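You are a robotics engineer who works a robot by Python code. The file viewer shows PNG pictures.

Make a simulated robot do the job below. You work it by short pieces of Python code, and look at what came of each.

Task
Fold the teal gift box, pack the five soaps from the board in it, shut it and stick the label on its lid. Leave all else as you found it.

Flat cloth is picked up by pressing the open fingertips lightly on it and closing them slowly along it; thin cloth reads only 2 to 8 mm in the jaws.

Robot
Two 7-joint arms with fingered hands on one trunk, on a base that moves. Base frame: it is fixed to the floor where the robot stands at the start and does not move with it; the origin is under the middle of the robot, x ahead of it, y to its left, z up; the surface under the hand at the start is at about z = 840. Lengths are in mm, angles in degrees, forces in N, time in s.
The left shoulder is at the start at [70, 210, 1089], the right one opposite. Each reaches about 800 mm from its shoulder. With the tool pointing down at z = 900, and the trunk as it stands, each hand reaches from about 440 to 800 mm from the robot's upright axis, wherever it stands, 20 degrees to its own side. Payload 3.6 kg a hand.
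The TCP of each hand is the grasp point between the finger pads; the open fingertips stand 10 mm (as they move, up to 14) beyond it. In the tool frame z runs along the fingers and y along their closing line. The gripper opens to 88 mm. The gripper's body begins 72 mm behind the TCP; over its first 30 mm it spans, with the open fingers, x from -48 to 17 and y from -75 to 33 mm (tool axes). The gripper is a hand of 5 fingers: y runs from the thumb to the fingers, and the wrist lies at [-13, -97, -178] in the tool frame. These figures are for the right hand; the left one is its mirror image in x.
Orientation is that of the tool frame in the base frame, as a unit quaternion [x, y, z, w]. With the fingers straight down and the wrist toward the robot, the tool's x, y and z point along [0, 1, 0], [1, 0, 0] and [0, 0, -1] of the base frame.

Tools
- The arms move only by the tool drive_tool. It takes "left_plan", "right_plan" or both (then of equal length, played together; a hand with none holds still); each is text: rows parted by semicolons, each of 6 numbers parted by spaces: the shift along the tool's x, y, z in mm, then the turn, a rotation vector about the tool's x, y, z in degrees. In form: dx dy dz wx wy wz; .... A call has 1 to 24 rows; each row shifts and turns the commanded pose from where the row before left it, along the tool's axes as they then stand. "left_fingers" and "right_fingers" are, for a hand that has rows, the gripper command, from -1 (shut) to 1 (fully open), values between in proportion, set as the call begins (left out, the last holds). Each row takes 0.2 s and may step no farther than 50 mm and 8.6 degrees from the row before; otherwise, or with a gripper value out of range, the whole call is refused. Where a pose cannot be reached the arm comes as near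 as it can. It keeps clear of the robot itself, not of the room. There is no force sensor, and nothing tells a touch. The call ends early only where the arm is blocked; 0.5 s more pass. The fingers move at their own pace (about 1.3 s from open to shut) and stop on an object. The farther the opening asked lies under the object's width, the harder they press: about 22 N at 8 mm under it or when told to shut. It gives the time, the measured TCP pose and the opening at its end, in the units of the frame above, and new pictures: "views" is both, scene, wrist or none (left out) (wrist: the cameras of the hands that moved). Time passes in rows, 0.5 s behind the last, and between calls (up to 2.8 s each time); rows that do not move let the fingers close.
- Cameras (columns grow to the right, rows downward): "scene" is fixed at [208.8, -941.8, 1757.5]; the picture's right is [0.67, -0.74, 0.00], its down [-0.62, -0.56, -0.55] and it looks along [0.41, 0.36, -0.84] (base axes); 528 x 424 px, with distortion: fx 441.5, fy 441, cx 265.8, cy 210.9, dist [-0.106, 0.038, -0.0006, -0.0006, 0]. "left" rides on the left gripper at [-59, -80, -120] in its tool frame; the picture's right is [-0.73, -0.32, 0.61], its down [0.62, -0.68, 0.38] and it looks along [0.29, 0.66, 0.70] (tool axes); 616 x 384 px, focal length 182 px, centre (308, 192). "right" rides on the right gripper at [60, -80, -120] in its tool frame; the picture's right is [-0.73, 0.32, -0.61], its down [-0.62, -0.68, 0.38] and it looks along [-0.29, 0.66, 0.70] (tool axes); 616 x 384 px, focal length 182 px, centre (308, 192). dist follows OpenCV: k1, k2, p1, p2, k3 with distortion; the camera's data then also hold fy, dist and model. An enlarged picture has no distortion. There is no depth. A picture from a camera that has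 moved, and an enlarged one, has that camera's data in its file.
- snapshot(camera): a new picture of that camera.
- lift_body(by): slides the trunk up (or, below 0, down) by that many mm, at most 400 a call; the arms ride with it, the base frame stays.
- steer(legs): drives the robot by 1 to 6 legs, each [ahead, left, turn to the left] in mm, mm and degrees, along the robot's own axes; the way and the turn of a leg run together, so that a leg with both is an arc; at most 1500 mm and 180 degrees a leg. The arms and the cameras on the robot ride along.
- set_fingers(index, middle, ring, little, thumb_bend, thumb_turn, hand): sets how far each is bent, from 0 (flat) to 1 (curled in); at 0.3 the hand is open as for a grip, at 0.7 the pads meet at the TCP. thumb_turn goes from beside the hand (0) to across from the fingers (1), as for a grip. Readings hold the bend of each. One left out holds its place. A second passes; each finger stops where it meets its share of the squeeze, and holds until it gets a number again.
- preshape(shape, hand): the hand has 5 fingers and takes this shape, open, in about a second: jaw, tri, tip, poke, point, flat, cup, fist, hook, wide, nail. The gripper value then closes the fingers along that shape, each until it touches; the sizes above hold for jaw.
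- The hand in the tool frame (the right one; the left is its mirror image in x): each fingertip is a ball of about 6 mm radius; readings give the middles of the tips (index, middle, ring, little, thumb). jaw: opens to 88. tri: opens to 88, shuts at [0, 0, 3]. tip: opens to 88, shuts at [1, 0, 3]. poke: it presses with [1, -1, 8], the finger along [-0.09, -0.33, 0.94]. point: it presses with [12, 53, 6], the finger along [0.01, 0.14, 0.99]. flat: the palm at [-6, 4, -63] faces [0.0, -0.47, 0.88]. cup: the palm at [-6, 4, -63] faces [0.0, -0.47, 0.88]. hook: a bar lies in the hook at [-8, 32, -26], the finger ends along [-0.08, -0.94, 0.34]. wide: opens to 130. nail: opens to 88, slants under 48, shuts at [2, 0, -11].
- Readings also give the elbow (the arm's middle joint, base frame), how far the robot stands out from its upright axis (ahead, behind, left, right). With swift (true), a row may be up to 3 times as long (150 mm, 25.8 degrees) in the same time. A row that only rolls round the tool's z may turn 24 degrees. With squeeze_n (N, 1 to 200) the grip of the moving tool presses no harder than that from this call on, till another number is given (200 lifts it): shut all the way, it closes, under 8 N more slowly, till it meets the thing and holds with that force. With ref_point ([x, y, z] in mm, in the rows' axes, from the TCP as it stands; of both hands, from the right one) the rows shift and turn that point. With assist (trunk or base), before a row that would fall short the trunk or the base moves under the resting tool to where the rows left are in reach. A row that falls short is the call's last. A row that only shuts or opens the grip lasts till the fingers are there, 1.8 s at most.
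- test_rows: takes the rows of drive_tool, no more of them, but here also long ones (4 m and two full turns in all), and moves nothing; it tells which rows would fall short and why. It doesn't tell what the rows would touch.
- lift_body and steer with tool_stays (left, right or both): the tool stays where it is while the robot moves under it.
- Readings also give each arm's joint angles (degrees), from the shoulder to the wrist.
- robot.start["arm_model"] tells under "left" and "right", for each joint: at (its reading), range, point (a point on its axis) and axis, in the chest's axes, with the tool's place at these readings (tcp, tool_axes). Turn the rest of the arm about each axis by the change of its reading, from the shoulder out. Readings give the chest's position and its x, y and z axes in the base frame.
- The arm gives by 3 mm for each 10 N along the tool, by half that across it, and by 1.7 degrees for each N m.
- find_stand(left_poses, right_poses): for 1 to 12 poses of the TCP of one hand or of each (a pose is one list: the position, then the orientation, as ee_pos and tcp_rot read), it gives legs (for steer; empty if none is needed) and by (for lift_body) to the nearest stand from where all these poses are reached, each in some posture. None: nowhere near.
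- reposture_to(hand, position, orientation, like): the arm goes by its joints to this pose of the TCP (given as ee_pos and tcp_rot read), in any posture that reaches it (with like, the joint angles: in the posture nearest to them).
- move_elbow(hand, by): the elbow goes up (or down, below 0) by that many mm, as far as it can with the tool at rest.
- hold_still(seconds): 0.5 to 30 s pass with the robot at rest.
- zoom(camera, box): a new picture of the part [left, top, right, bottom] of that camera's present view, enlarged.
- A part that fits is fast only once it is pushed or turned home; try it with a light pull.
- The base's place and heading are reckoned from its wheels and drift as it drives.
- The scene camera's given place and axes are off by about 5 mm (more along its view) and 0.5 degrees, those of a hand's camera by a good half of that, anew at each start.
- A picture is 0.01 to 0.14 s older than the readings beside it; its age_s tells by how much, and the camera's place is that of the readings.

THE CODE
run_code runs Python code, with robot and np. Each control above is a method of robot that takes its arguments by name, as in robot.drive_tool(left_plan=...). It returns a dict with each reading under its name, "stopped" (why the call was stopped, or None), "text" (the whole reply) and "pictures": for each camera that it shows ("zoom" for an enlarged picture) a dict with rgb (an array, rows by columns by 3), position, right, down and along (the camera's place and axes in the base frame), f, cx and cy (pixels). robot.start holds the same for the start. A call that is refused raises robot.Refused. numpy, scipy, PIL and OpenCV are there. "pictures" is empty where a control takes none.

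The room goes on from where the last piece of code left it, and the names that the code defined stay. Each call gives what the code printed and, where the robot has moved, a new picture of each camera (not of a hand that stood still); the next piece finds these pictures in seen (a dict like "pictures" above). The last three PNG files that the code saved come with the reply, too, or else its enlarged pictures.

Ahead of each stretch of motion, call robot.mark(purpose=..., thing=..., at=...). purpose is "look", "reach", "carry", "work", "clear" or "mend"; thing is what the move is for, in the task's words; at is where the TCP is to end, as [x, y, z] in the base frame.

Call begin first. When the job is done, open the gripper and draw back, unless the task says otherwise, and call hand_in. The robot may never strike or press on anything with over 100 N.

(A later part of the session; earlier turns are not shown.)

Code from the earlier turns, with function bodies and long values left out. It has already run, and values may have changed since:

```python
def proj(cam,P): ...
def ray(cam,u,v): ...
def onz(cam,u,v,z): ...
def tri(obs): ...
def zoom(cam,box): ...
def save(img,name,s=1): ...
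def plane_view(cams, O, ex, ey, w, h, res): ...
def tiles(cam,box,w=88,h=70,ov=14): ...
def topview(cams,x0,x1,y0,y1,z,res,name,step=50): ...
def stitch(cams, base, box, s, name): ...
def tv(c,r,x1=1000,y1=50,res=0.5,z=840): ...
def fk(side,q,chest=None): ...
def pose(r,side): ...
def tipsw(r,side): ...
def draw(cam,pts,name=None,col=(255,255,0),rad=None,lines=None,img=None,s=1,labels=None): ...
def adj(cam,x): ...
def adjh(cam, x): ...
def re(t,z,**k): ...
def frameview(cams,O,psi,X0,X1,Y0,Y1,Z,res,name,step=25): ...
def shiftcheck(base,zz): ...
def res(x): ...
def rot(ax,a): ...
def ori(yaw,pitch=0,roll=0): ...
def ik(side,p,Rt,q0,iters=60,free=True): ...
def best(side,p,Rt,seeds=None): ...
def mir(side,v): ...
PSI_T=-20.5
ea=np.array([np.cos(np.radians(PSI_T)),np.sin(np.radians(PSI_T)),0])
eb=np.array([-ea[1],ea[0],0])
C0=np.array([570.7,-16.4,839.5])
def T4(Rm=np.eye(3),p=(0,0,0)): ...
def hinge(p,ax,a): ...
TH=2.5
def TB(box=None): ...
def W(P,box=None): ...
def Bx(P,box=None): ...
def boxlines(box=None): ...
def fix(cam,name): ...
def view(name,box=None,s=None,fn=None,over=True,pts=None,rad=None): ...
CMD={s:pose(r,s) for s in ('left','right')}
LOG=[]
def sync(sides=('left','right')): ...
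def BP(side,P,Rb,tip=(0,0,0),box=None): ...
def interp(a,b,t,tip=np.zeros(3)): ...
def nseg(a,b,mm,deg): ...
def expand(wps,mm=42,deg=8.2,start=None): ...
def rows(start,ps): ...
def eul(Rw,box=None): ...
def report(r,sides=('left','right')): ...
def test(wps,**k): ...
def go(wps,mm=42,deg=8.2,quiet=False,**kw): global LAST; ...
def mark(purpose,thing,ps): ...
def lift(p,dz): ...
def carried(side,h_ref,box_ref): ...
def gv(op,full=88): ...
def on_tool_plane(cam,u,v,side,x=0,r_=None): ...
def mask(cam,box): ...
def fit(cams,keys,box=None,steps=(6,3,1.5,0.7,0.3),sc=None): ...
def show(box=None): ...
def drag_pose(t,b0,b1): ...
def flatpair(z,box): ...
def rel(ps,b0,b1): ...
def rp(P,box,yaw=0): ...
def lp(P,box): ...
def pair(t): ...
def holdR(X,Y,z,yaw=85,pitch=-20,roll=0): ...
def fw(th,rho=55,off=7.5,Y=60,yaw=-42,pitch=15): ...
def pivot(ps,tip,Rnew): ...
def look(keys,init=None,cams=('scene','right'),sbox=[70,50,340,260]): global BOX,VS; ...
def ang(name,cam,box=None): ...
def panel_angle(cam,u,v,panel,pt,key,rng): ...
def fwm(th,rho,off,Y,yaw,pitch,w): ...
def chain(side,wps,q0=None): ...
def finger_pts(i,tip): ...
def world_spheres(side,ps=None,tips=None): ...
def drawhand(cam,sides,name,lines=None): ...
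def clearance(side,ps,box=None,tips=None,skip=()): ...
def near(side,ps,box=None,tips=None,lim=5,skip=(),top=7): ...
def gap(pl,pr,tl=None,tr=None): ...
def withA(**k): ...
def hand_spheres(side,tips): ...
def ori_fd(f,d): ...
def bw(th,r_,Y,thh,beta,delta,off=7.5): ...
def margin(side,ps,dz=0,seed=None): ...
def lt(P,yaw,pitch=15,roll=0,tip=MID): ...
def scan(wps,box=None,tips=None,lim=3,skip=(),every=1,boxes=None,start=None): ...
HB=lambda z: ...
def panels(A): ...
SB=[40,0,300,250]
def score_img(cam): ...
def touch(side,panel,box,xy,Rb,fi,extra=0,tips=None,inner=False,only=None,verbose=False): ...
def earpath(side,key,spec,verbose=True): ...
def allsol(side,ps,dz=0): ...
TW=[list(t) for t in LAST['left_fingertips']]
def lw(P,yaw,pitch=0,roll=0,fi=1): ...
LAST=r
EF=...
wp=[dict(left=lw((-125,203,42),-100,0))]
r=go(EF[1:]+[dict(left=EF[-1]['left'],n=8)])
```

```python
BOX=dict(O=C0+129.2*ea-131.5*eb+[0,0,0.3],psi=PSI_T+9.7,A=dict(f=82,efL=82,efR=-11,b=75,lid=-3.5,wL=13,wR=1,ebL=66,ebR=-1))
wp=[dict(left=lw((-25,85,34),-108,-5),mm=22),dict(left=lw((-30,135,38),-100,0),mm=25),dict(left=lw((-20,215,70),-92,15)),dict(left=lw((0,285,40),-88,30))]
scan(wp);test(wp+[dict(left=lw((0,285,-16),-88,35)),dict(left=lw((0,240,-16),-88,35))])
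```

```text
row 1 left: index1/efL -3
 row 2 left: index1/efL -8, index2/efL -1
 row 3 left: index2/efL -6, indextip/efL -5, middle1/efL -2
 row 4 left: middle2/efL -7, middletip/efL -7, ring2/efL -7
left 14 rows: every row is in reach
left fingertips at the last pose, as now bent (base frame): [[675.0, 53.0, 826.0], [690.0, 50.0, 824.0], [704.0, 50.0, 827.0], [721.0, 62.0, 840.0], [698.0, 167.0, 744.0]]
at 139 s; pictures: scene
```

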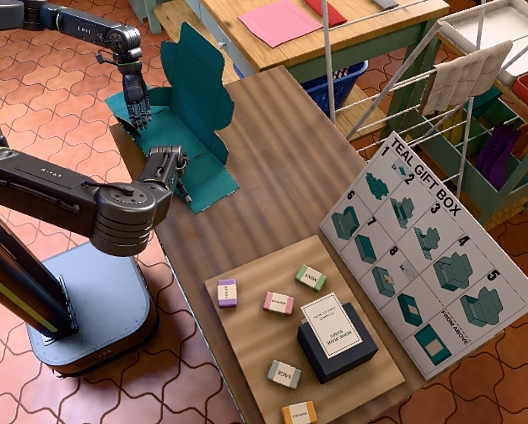

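```python
mark('clear','left front ear of the teal gift box',wp[-1]['left'])
r=go(wp)
look(['x','y','psi','f','efL','ebL','b','lid'],cams=('scene','right'),sbox=SB)
vl=view('left',[200,0,616,250],s=2.8,fn='c.png',pts=tipsw(r,'left'),rad=6)
```

```text
left t 141.3 tcpB [-11.6 338.6  -4.2] ypr [-88.   30.2   0.4] err [-0.  -1.1  1.7] 0.4deg open 129.9 
  q [15.9, 66.5, -46.9, 71.4, -29.5, 69.3, 60.6] elbowB [-249.  519.  272.] bend [0.13, 0.15, 0.12, 0.0, 0.0, 1.0] 
  tips [[-5.1, 70.9, -12.6], [9.1, 71.2, -10.9], [25.2, 70.9, -13.2], [38.3, 65.5, -33.2], [0.3, -71.2, -13.2]] 
  tipsB [[-15.1, 283.6, 42.3], [-0.9, 282.9, 41.1], [15.2, 284.9, 43.0], [27.6, 300.1, 57.7], [-13.5, 406.8, -28.6]]
a 129.9 b -131.1 rel.psi 9.6 {'f': 76.3, 'efL': 86.0, 'efR': -11, 'b': 74.5, 'lid': -3.0, 'wL': 13, 'wR': 1, 'ebL': 66.8, 'ebR': -1}
at 141 s; pictures: scene, left, a.png, b.png, c.png
```

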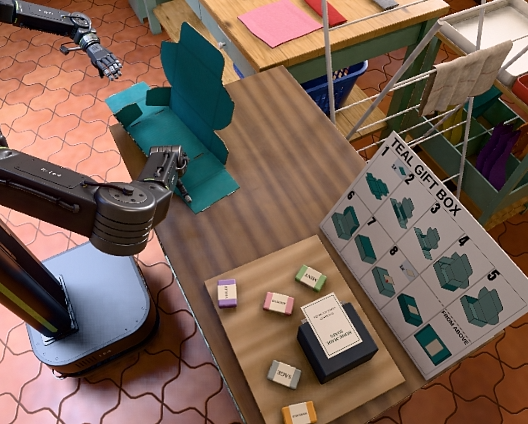

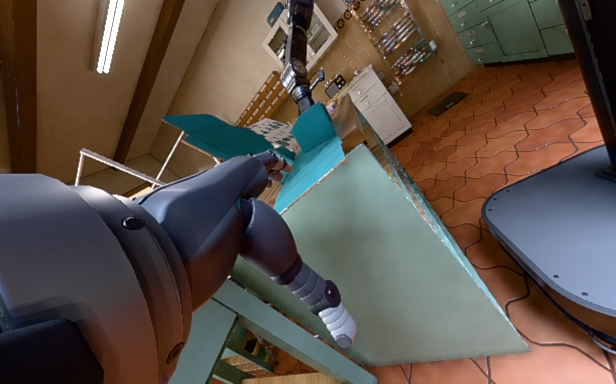

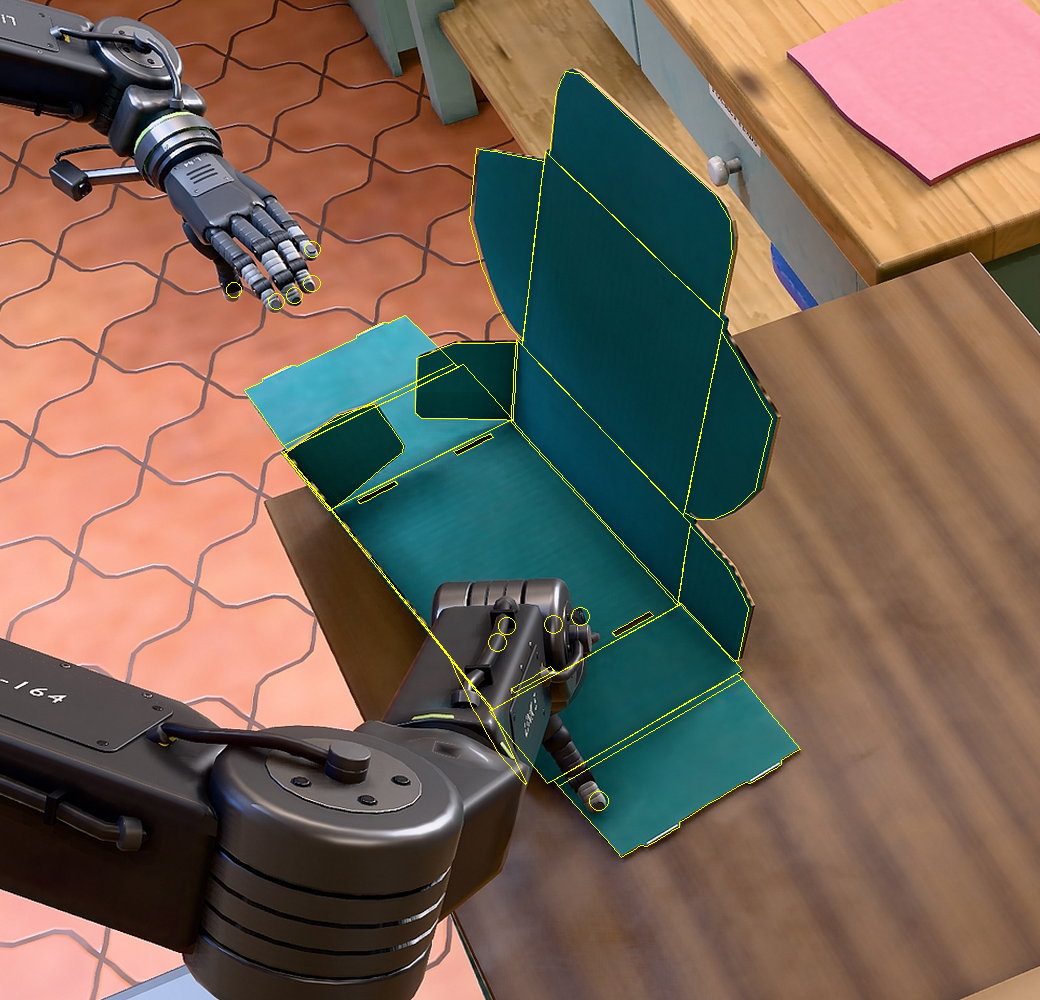

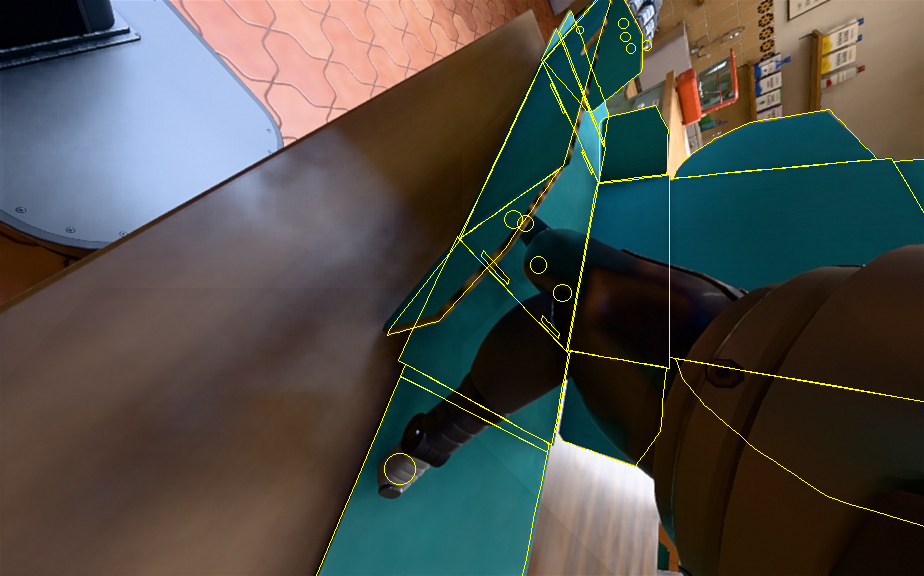

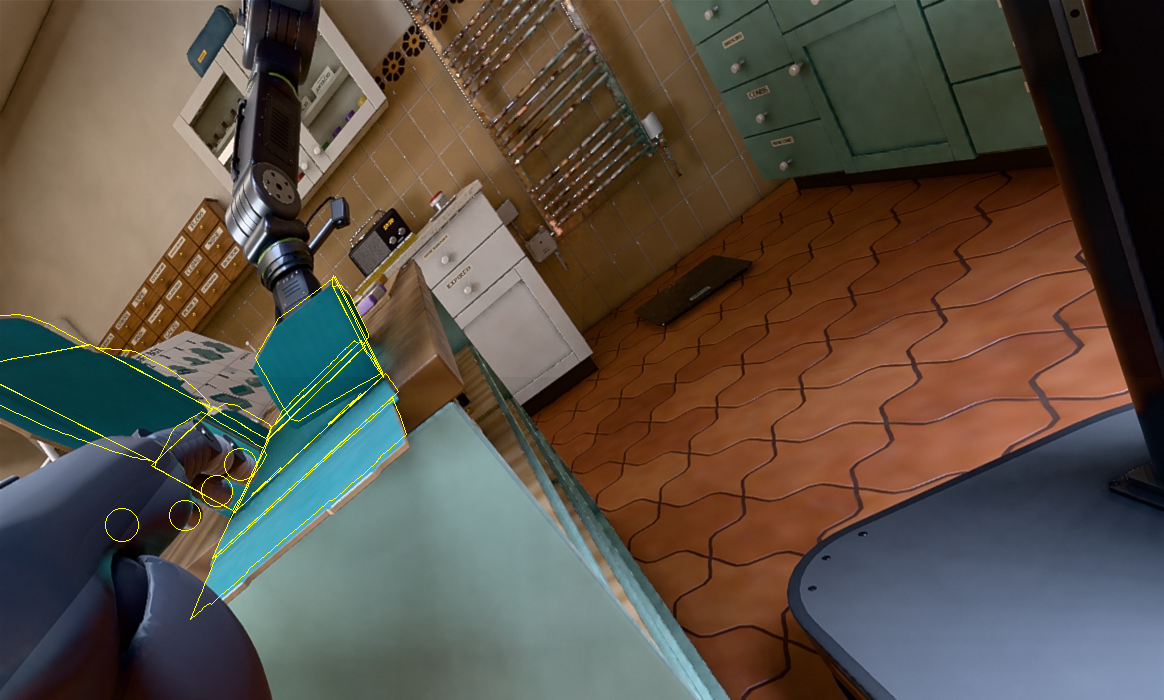

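```python
def sideA(n,phi,psi,**k):
    return withA(**{'o'+n:phi,'s'+n:psi/2,'i'+n:psi/2,'eb'+n:max(BOX['A']['eb'+n],min(90,phi+5)),'ef'+n:max(BOX['A']['ef'+n],min(90,phi+5))},**k)
def ppt(box,panel,x,y,off):
    T=panels(box['A'])[panel][0];return T[:3,:3]@np.array([x,y,TH/2-off])+T[:3,3]
def jawtips(side,op):
    h=op/2+6;z=2.5 if op<=88 else 2.5-14*(op-88)/42
    t=[[5,h,z],[-9,h,z+.5],[-23,h,z-2.5],[-36,h-2-4*(op>88),z-18 if op>40 else z-14],[0,-h,z-1]]
    return [mir(side,x).tolist() for x in t]
SA=[]
for phi,psi,rho,pitch in ((0,0,50,35),(12,10,50,35),(26,20,48,36),(42,27,47,38)):
    b=sideA('L',phi,psi);p=touch('left','iL',b,(0,190+rho),ori(-89,pitch),1,extra=(-6 if phi==0 else 2),tips=TW,verbose=True)
    print(phi,Bx(p[0]).round(),near('left',p,b,TW,lim=5));SA.append(dict(left=p,mm=22))
SB_=[]
for phi,psi,rho,pitch,op in ((56,32,47,42,100),(68,37,47,46,88),(80,44,47,50,88)):
    b=sideA('L',phi,psi);t=jawtips('left',op);p=touch('left','iL',b,(0,190+rho),ori(-89,pitch),1,extra=2,tips=t,verbose=True)
    print(phi,Bx(p[0]).round(),near('left',p,b,t,lim=8));SB_.append(dict(left=p,mm=22))
def pinch(side,n,phi,psi,h,rho,X=-8,yaw=None,sq=0):
    s=1 if n=='L' else -1;b=sideA(n,phi,psi)
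    a=ppt(b,'o'+n,X,s*(112+h),9);f=ppt(b,'i'+n,X,s*(190+rho),8)
    d=f-a;op=np.linalg.norm(d)-12;pitch=np.degrees(np.arctan2(d[2],-s*d[1]))
    return BP(side,(a+f)/2,ori(-89*s if yaw is None else yaw,pitch),tip=(0,0,2)),op,pitch,b
for a in ((88,52,42,47),(89,70,42,47),(89,90,42,47),(89,110,42,47),(89,130,44,48),(89,150,46,50),(89,170,48,52)):
    p,op,pitch,b=pinch('left','L',*a);print(a,Bx(p[0]).round(),round(op),round(pitch),near('left',p,b,jawtips('left',op),lim=4),gap(p,CMD['right'],jawtips('left',op)))
wp0=[dict(left=lw((0,285,-16),-89,35))]
test(wp0+SA+SB_+[dict(left=pinch('left','L',*a)[0]) for a in ((88,52,42,47),(89,90,42,47),(89,130,44,48),(89,150,46,50),(89,170,48,52))])
```

```text
contact middle2 [ -1. 260.] shift 19
0 [-11. 291. -83.] 
   contact middle2 [ -0. 255.] shift 10
12 [-11. 291. -29.] middle2/iL -2, middletip/iL -2, littletip/iL 2, ring2/iL 3, ringtip/iL 3
   contact middle2 [ -0. 256.] shift 3
26 [-11. 271.  13.] middle2/iL -2, middletip/iL -2, indextip/iL 1, ringtip/iL 2, littletip/iL 3, ring2/iL 4
   contact middletip [  0. 237.] shift 0
42 [-11. 239.  43.] middletip/iL -2, indextip/iL -2, ringtip/iL -1, middle2/iL 3
   contact middletip [  0. 237.] shift 0
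56 [-10. 202.  76.] middletip/iL -2, indextip/iL -2, ringtip/iL 0, middle2/iL 4
   contact indextip [-14. 237.] shift -0
68 [-10. 169.  87.] indextip/iL -2, middletip/iL -2, ringtip/iL 1, middle2/iL 8
   contact middletip [ -0. 237.] shift -0
80 [-10. 136.  84.] middletip/iL -2, indextip/iL -2, ringtip/iL 1
(88, 52, 42, 47) [ -8. 103.  80.] 71 60 middletip/iL -1, indextip/iL -0, thumbtip/oL 1, ringtip/iL 2 (172, 'indextip', 'middletip')
(89, 70, 42, 47) [-8. 96. 75.] 67 48 middletip/iL -1, indextip/iL -1, thumbtip/oL 1, ringtip/iL 2, thumbtip/efL 4 (155, 'indextip', 'middletip')
(89, 90, 42, 47) [-8. 93. 67.] 61 36 middletip/iL -1, indextip/iL -0, thumbtip/oL 1, ringtip/iL 2, thumbtip/efL 4 (140, 'indextip', 'middletip')
(89, 110, 42, 47) [-8. 92. 58.] 54 23 middletip/iL -1, indextip/iL -0, thumbtip/oL 1, ringtip/iL 1, thumbtip/efL 4 (130, 'indextip', 'middletip')
(89, 130, 44, 48) [-8. 93. 51.] 45 6 middletip/iL -1, indextip/iL -0, thumbtip/oL 1, ringtip/iL 1, thumbtip/efL 4 (120, 'middle2', 'middletip')
(89, 150, 46, 50) [-8. 97. 44.] 36 -14 middletip/iL -1, indextip/iL -0, thumbtip/oL 0, ringtip/iL 1 (113, 'middle1', 'middletip')
(89, 170, 48, 52) [ -8. 104.  39.] 29 -38 thumb1/sL -4, thumb1/oL -3, thumbtip/oL -1, middletip/iL -1, indextip/iL -0, thumb1/iL -0, thumbtip/sL 0 (110, 'middle1', 'middletip')
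left 35 rows: every row is in reach
left fingertips at the last pose, as now bent (base frame): [[642.0, -143.0, 846.0], [657.0, -144.0, 845.0], [670.0, -149.0, 847.0], [684.0, -159.0, 865.0], [666.0, -34.0, 934.0]]
at 141 s; pictures: scene
```

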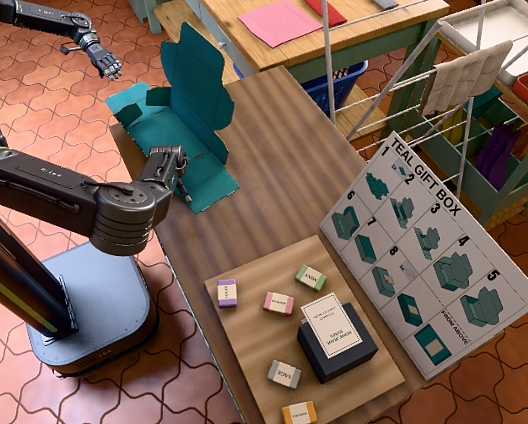

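```python
wp0=[dict(left=lw((0,287,-32),-89,35))]
mark('reach','left side wall of the teal gift box',SA[0]['left'])
r=go(wp0+SA[:1],quiet=True)
mark('work','left side wall of the teal gift box',SB_[-1]['left'])
r=go(SA[1:],quiet=True)
r=go(SB_[:2],left_fingers=gv(88,130));report(r,['right'])
look(['x','y','psi','f','b','oL','sL','iL','efL','ebL','tiltl'],dict(oL=66,sL=18,iL=18,ebL=78,efL=88),cams=('scene','right'),sbox=SB)
vl=view('left',[200,0,616,300],s=2.8,fn='c.png',pts=tipsw(r,'left'),rad=6)
```

```text
left t 146.3 tcpB [-10.2 212.9  93.1] ypr [-88.8  45.6   0.1] err [-0.6 43.8  5.6] 0.5deg open 82.4 
  q [37.7, 71.3, -72.0, 93.1, -6.8, 56.4, 57.9] elbowB [-223.  522.  308.] bend [0.31, 0.3, 0.3, 0.31, 0.34, 0.97] 
  tips [[-5.8, 49.0, 3.5], [8.8, 49.1, 3.9], [22.9, 49.3, 0.0], [36.6, 48.3, -16.0], [-0.4, -48.8, 1.0]] 
  tipsB [[-15.3, 176.0, 125.7], [-0.7, 176.0, 125.5], [13.4, 178.9, 128.4], [26.8, 191.3, 138.9], [-11.3, 246.3, 57.5]]
right t 146.3 tcpB [ -43.2 -160.5   -4.7] ypr [ 82.4 -10.2 -14.2] err [-1.   2.3  2.6] 2.7deg open 138.3 
  q [78.4, 50.0, -116.7, 107.9, 69.8, -29.2, -29.9] elbowB [-243. -410.  342.] bend [0.0, 0.0, 0.0, 0.0, 0.11, 0.97] 
  tips [[10.1, 87.2, -29.0], [-1.5, 97.2, -27.7], [-27.4, 81.9, -21.1], [-46.0, 64.3, -29.9], [4.4, -65.1, -5.8]] 
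  tipsB [[-44.0, -68.6, 5.5], [-30.9, -60.7, 5.4], [-7.2, -80.2, 8.1], [5.7, -97.9, 24.0], [-59.9, -221.9, 11.0]]
a 129.9 b -131.1 rel.psi 9.6 {'f': 76.3, 'efL': 101.5, 'efR': -11, 'b': 74.5, 'lid': -3.0, 'wL': 13, 'wR': 1, 'ebL': 69.0, 'ebR': -1, 'oL': 38.0, 'sL': 58.5, 'iL': 76.5}
at 146 s; pictures: scene, left, a.png, b.png, c.png
```

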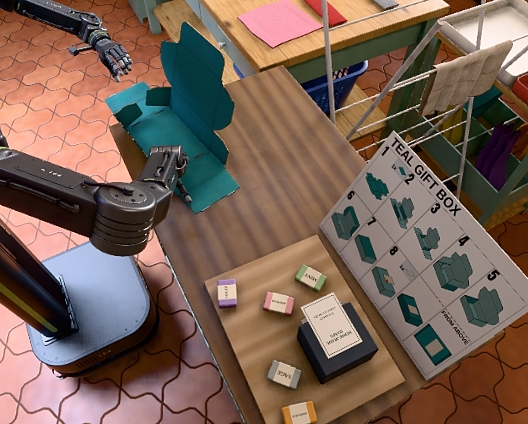

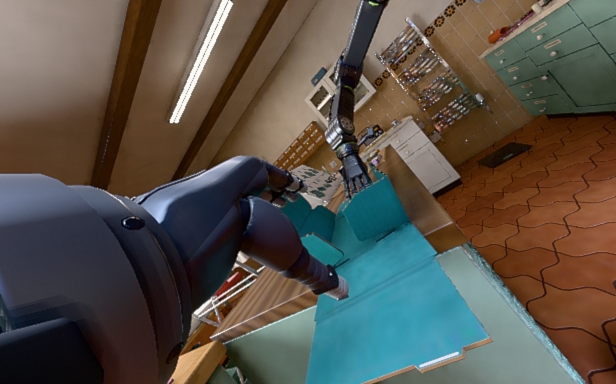

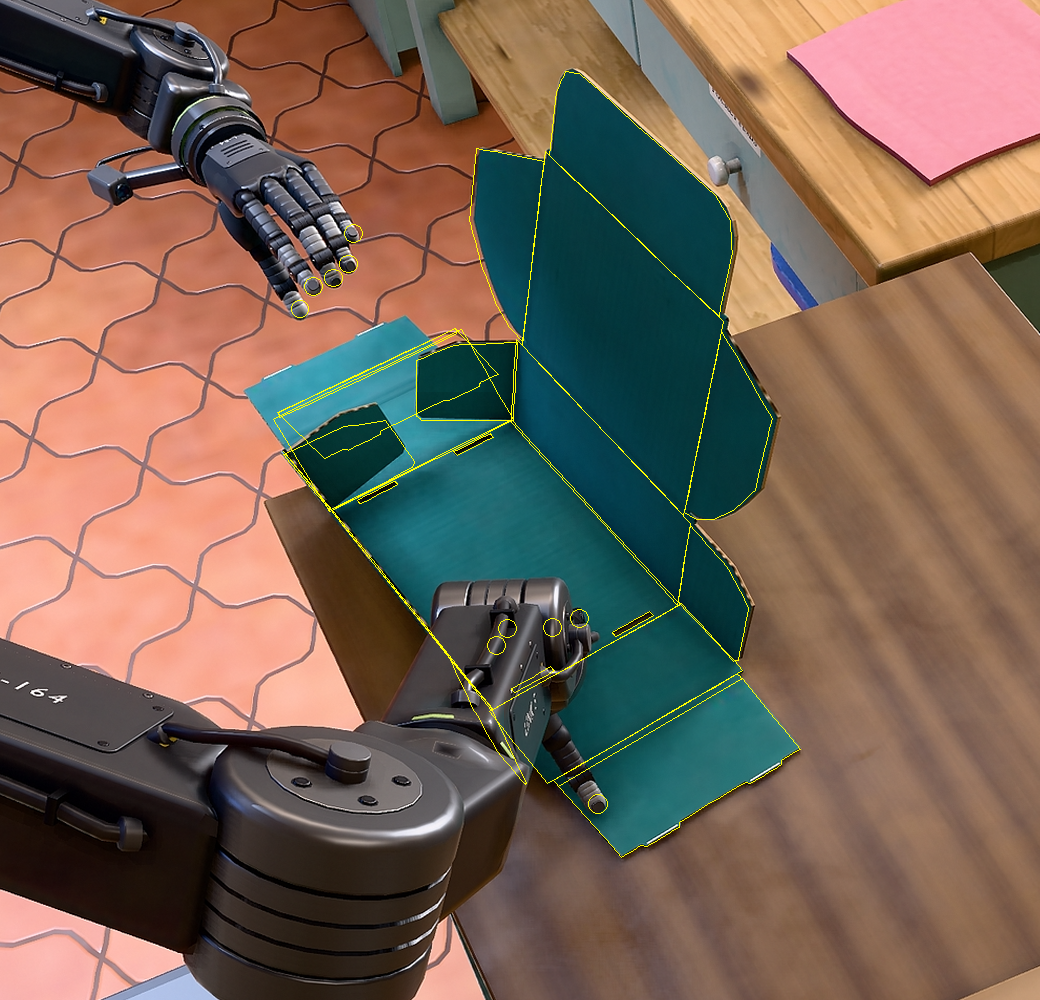

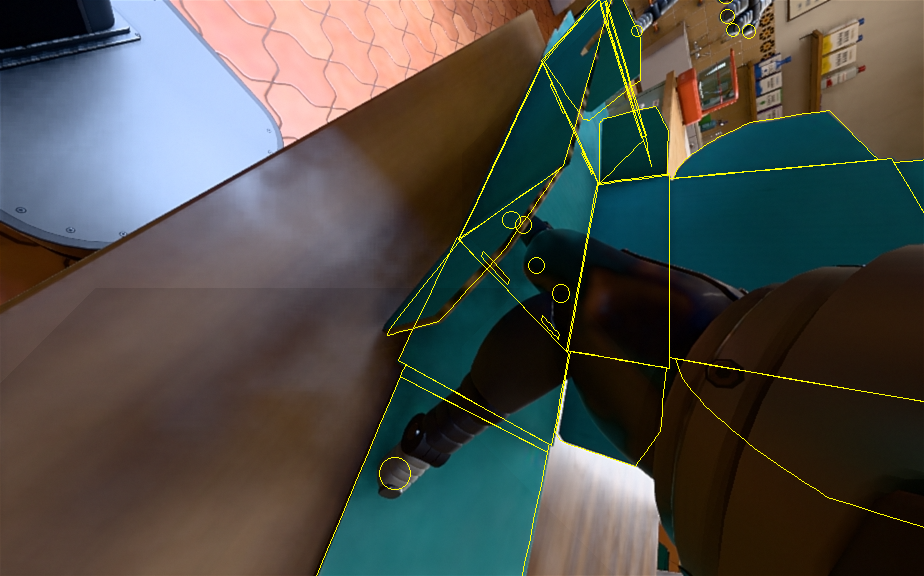

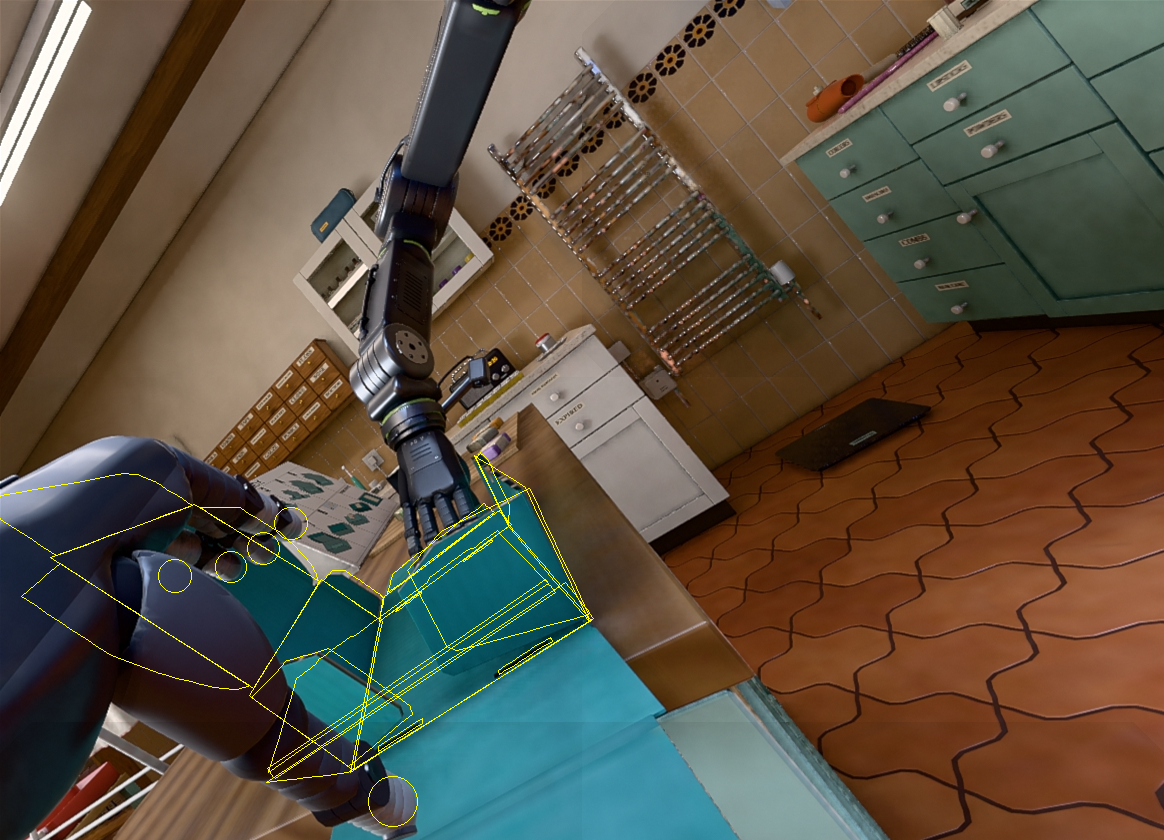

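```python
for r_ in LOG[-3:]:
    print({k:v for k,v in r_.items() if k not in LOG[0] and k!='pictures'}, r_['stopped'],r_['t'],Bx(r_['left_ee_pos']).round(),r_['left_joint angles'])
    print([l for l in r_['text'].split('\n') if not l.startswith(('left_','right_','t:','chest','stands','robot','trunk'))])
print(Bx(SA[0]['left'][0]),Bx(SA[-1]['left'][0]))
```

```text
{'left hand out of reach, approached as far as the arm can': 'row 2 (row 2: joint 6 at its end (1 is at the shoulder); short by 6.0 mm and 0.0 degrees)'} None 142.5 [-11. 338. -76.] [31.8, 52.9, -75.1, 42.4, -14.0, 80.8, 43.5]
['left hand out of reach, approached as far as the arm can: row 2 (row 2: joint 6 at its end (1 is at the shoulder); short by 6.0 mm and 0.0 degrees)', "left joints allow a turn about the tool's z of: [0.0, -90.0]"]
{} None 144.6 [-10. 285.  50.] [37.5, 72.8, -74.8, 82.7, -11.3, 63.3, 56.4]
["left joints allow a turn about the tool's z of: [30.0, -70.0]"]
{} None 146.3 [-10. 213.  93.] [37.7, 71.3, -72.0, 93.1, -6.8, 56.4, 57.9]
["left joints allow a turn about the tool's z of: [250.0, -60.0]"]
[-10.59 290.74 -82.54] [-10.54 239.25  43.31]
at 146 s; pictures: none, as the robot has not moved
```

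```python
class Short(Exception): pass
def go(wps,mm=42,deg=8.2,quiet=False,**kw):
    global LAST
    ex=expand(wps,mm,deg);n=len(next(iter(ex.values())));nc=int(np.ceil(n/24));sz=int(np.ceil(n/nc))
    for i in range(0,n,sz):
        a=dict(kw) if i==0 else {k:v for k,v in kw.items() if k in('assist',)}
        for s,ps in ex.items(): a[s+'_plan']=rows(CMD[s],ps[i:i+sz])
        r=robot.drive_tool(**a);LAST=r;LOG.append(r)
        for s,ps in ex.items(): CMD[s]=ps[i:i+sz][-1]
        bad=[l for l in r['text'].split('\n') if 'out of reach' in l or 'short' in l or 'blocked' in l]
        if r['stopped'] or bad:
            report(r,list(ex));sync(list(ex));raise Short(str(r['stopped'])+' '+str(bad))
    if not quiet: report(r,list(ex))
    return r
def test(wps,**k):
    ex=expand(wps,**k);ok=True
    for s,ps in ex.items():
        step=int(np.ceil(len(ps)/24));sel=ps[::-1][::step][::-1]
        t=robot.test_rows(**{s+'_plan':rows(CMD[s],sel)})['text'].split('\n')[0];print(s,len(ps),'rows:',t[:400]);ok&=t.startswith('every row')
    return ok
def qs(side,wps):
    o=chain(side,wps);Q=np.array([q for q,e in o]);print(side,'q min',Q.min(0),'max',Q.max(0),'maxerr',max(e for q,e in o))
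sync(['left'])
BOX['A']=dict(f=76.3,efL=86,efR=-11,b=74.5,lid=-3,wL=13,wR=1,ebL=67,ebR=-1)
SA=[]
for phi,psi,rho,pitch,yaw in ((0,0,52,27,-66),(12,10,50,29,-68),(26,20,48,32,-74),(42,27,47,37,-82)):
    b=sideA('L',phi,psi);p=touch('left','iL',b,(0,190+rho),ori(yaw,pitch),1,extra=(-5 if phi==0 else 2),tips=TW,verbose=True)
    print(phi,Bx(p[0]).round(),near('left',p,b,TW,lim=5));SA.append(dict(left=p,mm=22))
pre=(SA[0]['left'][0]+42*TB()[:3,1],SA[0]['left'][1])
wp0=[dict(left=lw((0,275,70),-75,32)),dict(left=lift(pre,45)),dict(left=pre)]
scan(wp0+SA[:1],tips={'left':TW});test(wp0+SA);qs('left',wp0+SA+SB_)
```

```text
contact middle2 [ -7. 258.] shift 22
0 [-32. 291. -77.] middle1/iL 2, middle2/iL 3
   contact middle2 [ -3. 253.] shift 12
12 [-30. 290. -25.] middle2/iL -2, middletip/iL -2, index2/iL 3, indextip/iL 3, ring2/iL 5, ringtip/iL 5, index1/iL 5
   contact middle2 [ -3. 255.] shift 5
26 [-24. 271.  16.] middle2/iL -2, middletip/iL -2, indextip/iL -0, index2/iL 2
   contact indextip [-15. 237.] shift 1
42 [-16. 240.  44.] indextip/iL -2, middletip/iL -1, ringtip/iL 2, middle2/iL 4
 row 10 left: middle1/iL 2, middle2/iL 3
left 18 rows: every row is in reach
left q min [ 21.  61. -76.  77. -10.  35.  37.] max [ 41.  79. -73.  95.   7.  55.  59.] maxerr 0.2
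at 146 s; pictures: scene
```

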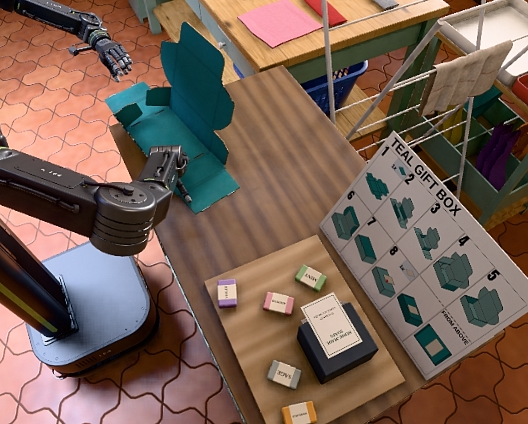

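```python
mark('mend','left side wall of the teal gift box',SA[0]['left'])
r=go(wp0+SA[:1],left_fingers=1)
mark('work','left side wall of the teal gift box',SB_[-1]['left'])
r=go(SA[1:],quiet=True)
r=go(SB_[:2],left_fingers=gv(88,130));report(r,['right'])
look(['x','y','psi','f','b','oL','sL','iL','efL','ebL','tiltl'],dict(oL=66,sL=18,iL=18,ebL=78,efL=88),cams=('scene','right'),sbox=SB)
vl=view('left',[200,0,616,384],s=2.5,fn='c.png',pts=tipsw(r,'left'),rad=6)
```

```text
left t 149.1 tcpB [-32.9 293.  -75.5] ypr [-66.2  26.9   0.2] err [-0.7  2.5  1.3] 0.3deg open 129.9 
  q [22.4, 68.7, -76.5, 83.3, 8.3, 36.2, 36.0] elbowB [-247.  520.  277.] bend [0.13, 0.15, 0.12, 0.0, 0.0, 1.0] 
  tips [[-5.6, 71.0, -13.4], [9.6, 71.3, -11.1], [23.9, 71.0, -13.9], [37.7, 64.7, -30.6], [0.2, -71.1, -13.3]] 
  tipsB [[-15.0, 238.4, -31.4], [-0.6, 243.3, -33.3], [11.8, 250.5, -30.9], [19.1, 268.1, -18.8], [-60.7, 356.6, -95.8]]
left t 153.5 tcpB [ -8.  171.4  88.9] ypr [-89.1  46.    0.1] err [1.6 2.2 1.4] 0.2deg open 86.0 
  q [39.9, 66.9, -74.2, 95.2, -7.7, 50.3, 58.6] elbowB [-208.  508.  289.] bend [0.3, 0.31, 0.3, 0.31, 0.16, 0.97] 
  tips [[-5.1, 50.3, 2.2], [9.5, 49.4, 4.1], [23.1, 49.4, 0.2], [35.8, 47.9, -15.8], [0.3, -50.0, 1.6]] 
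  tipsB [[-12.6, 134.7, 123.5], [2.0, 134.2, 121.6], [15.5, 137.2, 124.3], [28.0, 150.0, 134.4], [-8.1, 205.0, 51.8]]
right t 153.5 tcpB [ -43.1 -160.4   -4.7] ypr [ 82.4 -10.2 -14.3] err [-1.   2.4  2.6] 2.7deg open 138.3 
  q [78.4, 50.1, -116.7, 108.0, 69.8, -29.3, -29.8] elbowB [-242. -409.  341.] bend [0.0, 0.0, 0.0, 0.0, 0.11, 0.97] 
  tips [[10.1, 87.2, -29.2], [-1.5, 97.2, -27.7], [-27.4, 81.9, -21.1], [-46.0, 64.3, -29.9], [4.4, -65.1, -5.8]] 
  tipsB [[-44.0, -68.5, 5.7], [-30.8, -60.6, 5.4], [-7.2, -80.1, 8.1], [5.7, -97.7, 24.1], [-59.9, -221.8, 10.9]]
a 129.9 b -130.7 rel.psi 9.6 {'f': 76.3, 'efL': 100.3, 'efR': -11, 'b': 70.0, 'lid': -3, 'wL': 13, 'wR': 1, 'ebL': 85.8, 'ebR': -1, 'oL': 73.2, 'sL': 11.4, 'iL': 13.5}
at 154 s; pictures: scene, left, a.png, b.png, c.png
```

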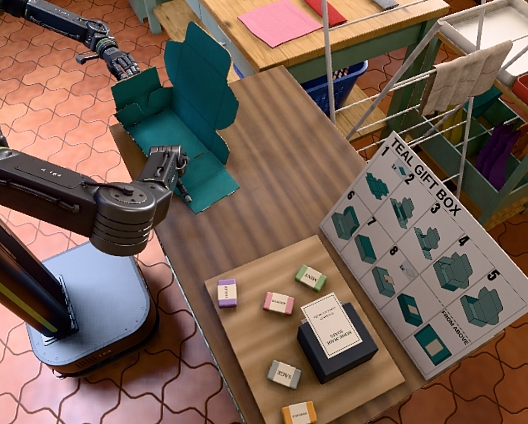

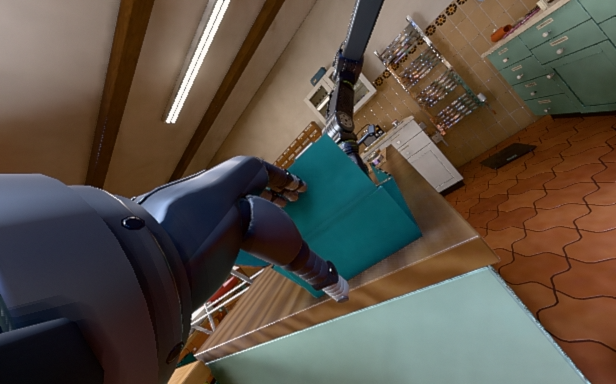

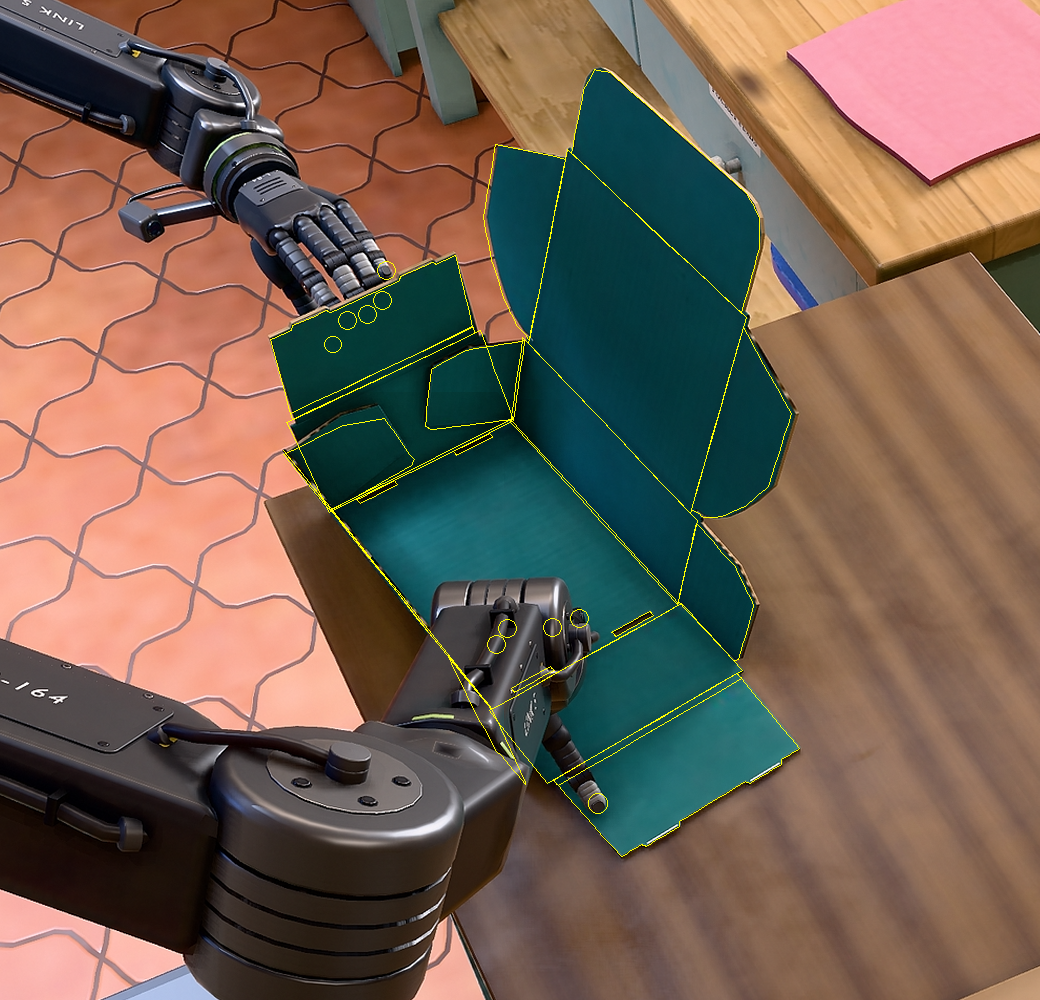

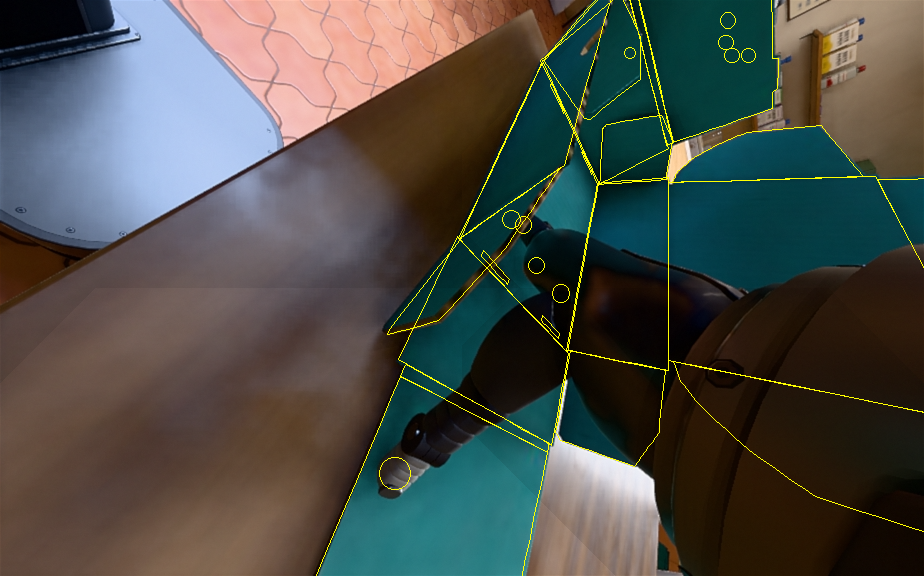

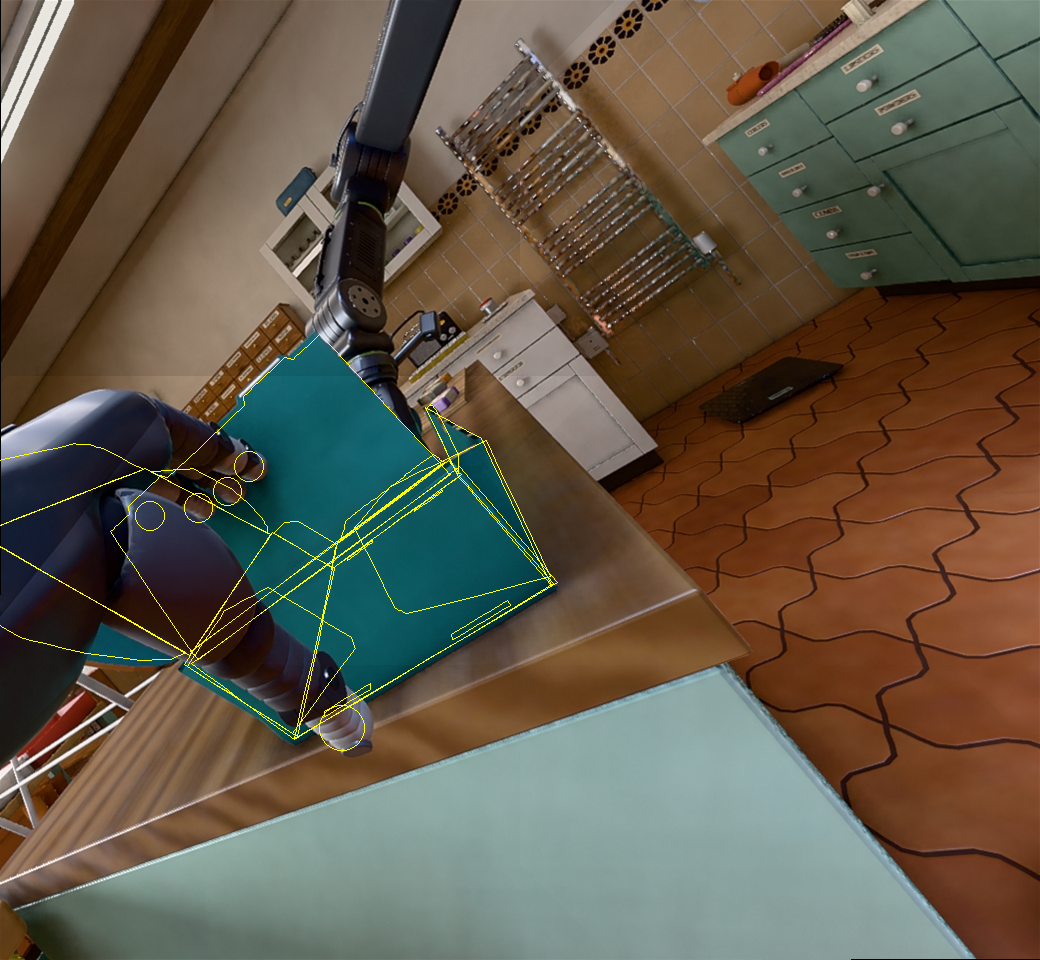

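```python
import inspect
BOX['A']['efL']=86
v=view('scene',SB,s=4,fn='a.png',pts=np.vstack([tipsw(LAST,'left'),tipsw(LAST,'right')]),rad=6)
v=view('right',s=1.5,fn='b.png',over=False)
v=view('left',s=1.5,fn='c.png',over=False)
report(LAST)
```

```text
left t 153.5 tcpB [ -8.  171.   88.9] ypr [-89.1  46.    0.1] err [1.6 2.2 1.4] 0.2deg open 86.0 
  q [39.9, 66.9, -74.2, 95.2, -7.7, 50.3, 58.6] elbowB [-208.  508.  289.] bend [0.3, 0.31, 0.3, 0.31, 0.16, 0.97] 
  tips [[-5.1, 50.3, 2.2], [9.5, 49.4, 4.1], [23.1, 49.4, 0.2], [35.8, 47.9, -15.8], [0.3, -50.0, 1.6]] 
  tipsB [[-12.6, 134.3, 123.5], [2.0, 133.8, 121.6], [15.5, 136.8, 124.3], [28.0, 149.6, 134.4], [-8.1, 204.6, 51.8]]
right t 153.5 tcpB [ -43.1 -160.8   -4.7] ypr [ 82.4 -10.2 -14.3] err [-1.   2.4  2.6] 2.7deg open 138.3 
  q [78.4, 50.1, -116.7, 108.0, 69.8, -29.3, -29.8] elbowB [-242. -409.  341.] bend [0.0, 0.0, 0.0, 0.0, 0.11, 0.97] 
  tips [[10.1, 87.2, -29.2], [-1.5, 97.2, -27.7], [-27.4, 81.9, -21.1], [-46.0, 64.3, -29.9], [4.4, -65.1, -5.8]] 
  tipsB [[-44.0, -68.9, 5.7], [-30.8, -61.0, 5.4], [-7.2, -80.5, 8.1], [5.7, -98.1, 24.1], [-59.9, -222.2, 10.9]]
at 154 s; pictures: a.png, b.png, c.png
```

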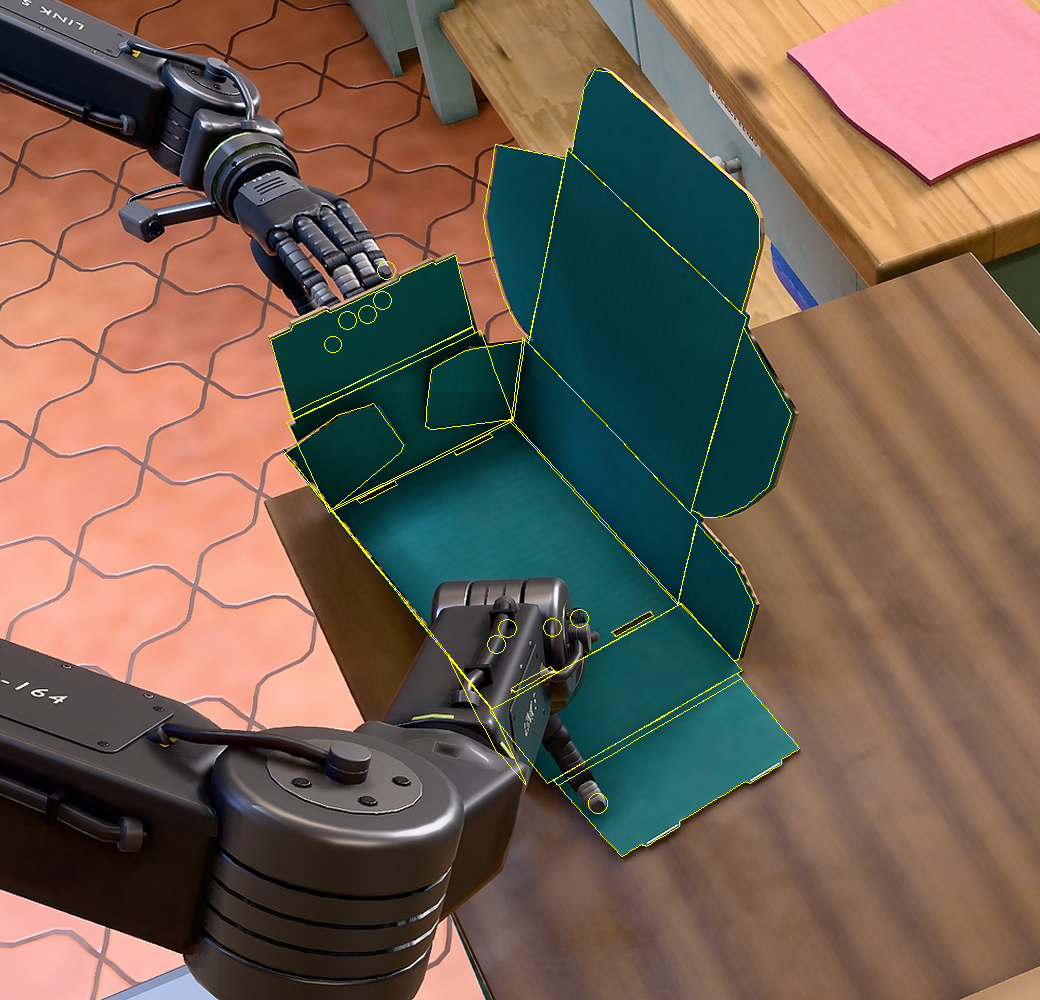

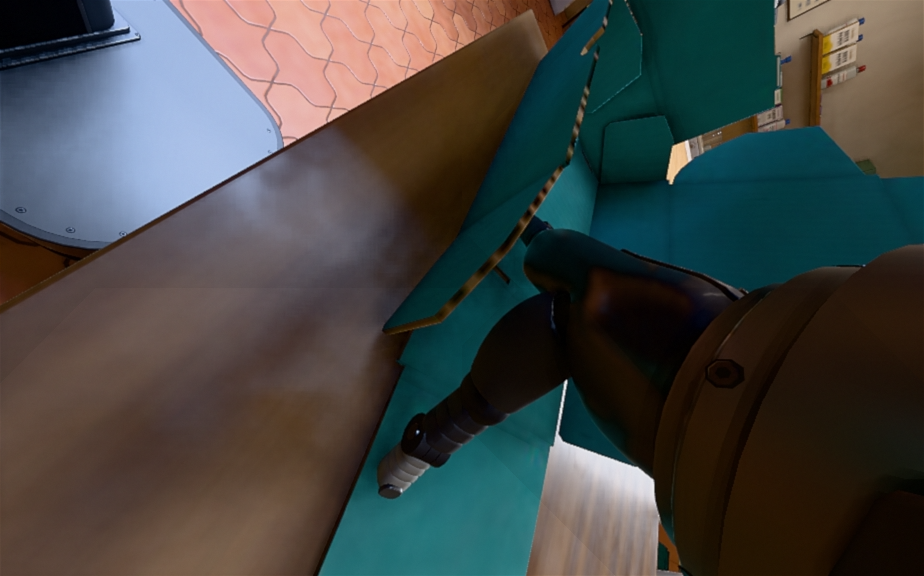

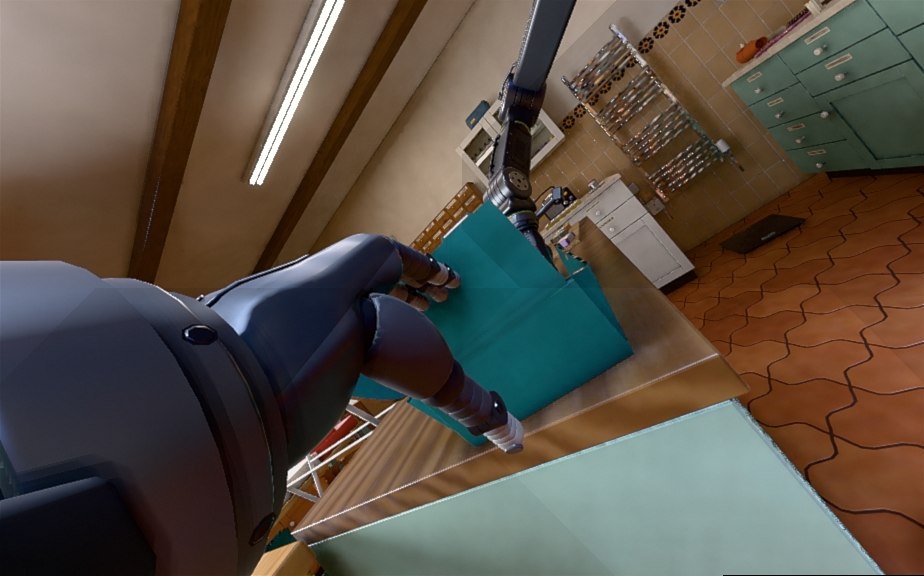

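```python
specs=[(88,52,42,47),(89,70,42,47),(89,90,42,47),(89,110,43,48),(89,130,44,48),(89,150,46,50),(89,170,48,52)]
PP=[pinch('left','L',*s) for s in specs]
for s,p in zip(specs,PP):
    print(s,Bx(p[0][0]).round(),round(p[1]),round(p[2]),near('left',p[0],p[3],jawtips('left',p[1]),lim=4),gap(p[0],CMD['right']))
print(Bx(SB_[2]['left'][0]),eul(SB_[2]['left'][1]))
print(test([SB_[2],dict(left=PP[0][0],mm=22),dict(left=PP[1][0],mm=22),dict(left=PP[2][0],mm=22)]))
```

```text
(88, 52, 42, 47) [ -8. 103.  80.] 71 60 middletip/iL -1, indextip/iL -0, thumbtip/oL 1, ringtip/iL 2 (174, 'middletip', 'middletip')
(89, 70, 42, 47) [-8. 96. 75.] 67 48 middletip/iL -1, indextip/iL -1, thumbtip/oL 1, ringtip/iL 2, thumbtip/efL 4 (155, 'indextip', 'middletip')
(89, 90, 42, 47) [-8. 93. 67.] 61 36 middletip/iL -1, indextip/iL -0, thumbtip/oL 1, ringtip/iL 2, thumbtip/efL 4 (137, 'indextip', 'middletip')
(89, 110, 43, 48) [-8. 91. 59.] 54 21 middletip/iL -1, indextip/iL -0, thumbtip/oL 1, ringtip/iL 1, thumbtip/efL 4 (120, 'indextip', 'middletip')
(89, 130, 44, 48) [-8. 93. 51.] 45 6 middletip/iL -1, indextip/iL -0, thumbtip/oL 1, ringtip/iL 1, thumbtip/efL 4 (108, 'indextip', 'middletip')
(89, 150, 46, 50) [-8. 97. 44.] 36 -14 middletip/iL -1, indextip/iL -0, thumbtip/oL 0, ringtip/iL 1 (102, 'middle2', 'middletip')
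(89, 170, 48, 52) [ -8. 104.  39.] 29 -38 thumb1/sL -4, thumb1/oL -3, thumbtip/oL -1, middletip/iL -1, indextip/iL -0, thumb1/iL -0, thumbtip/sL 0 (100, 'middle1', 'middletip')
[ -9.6  135.11  84.31] [-89.  50.  -0.]
left 8 rows: every row is in reach
True
at 154 s; pictures: scene
```

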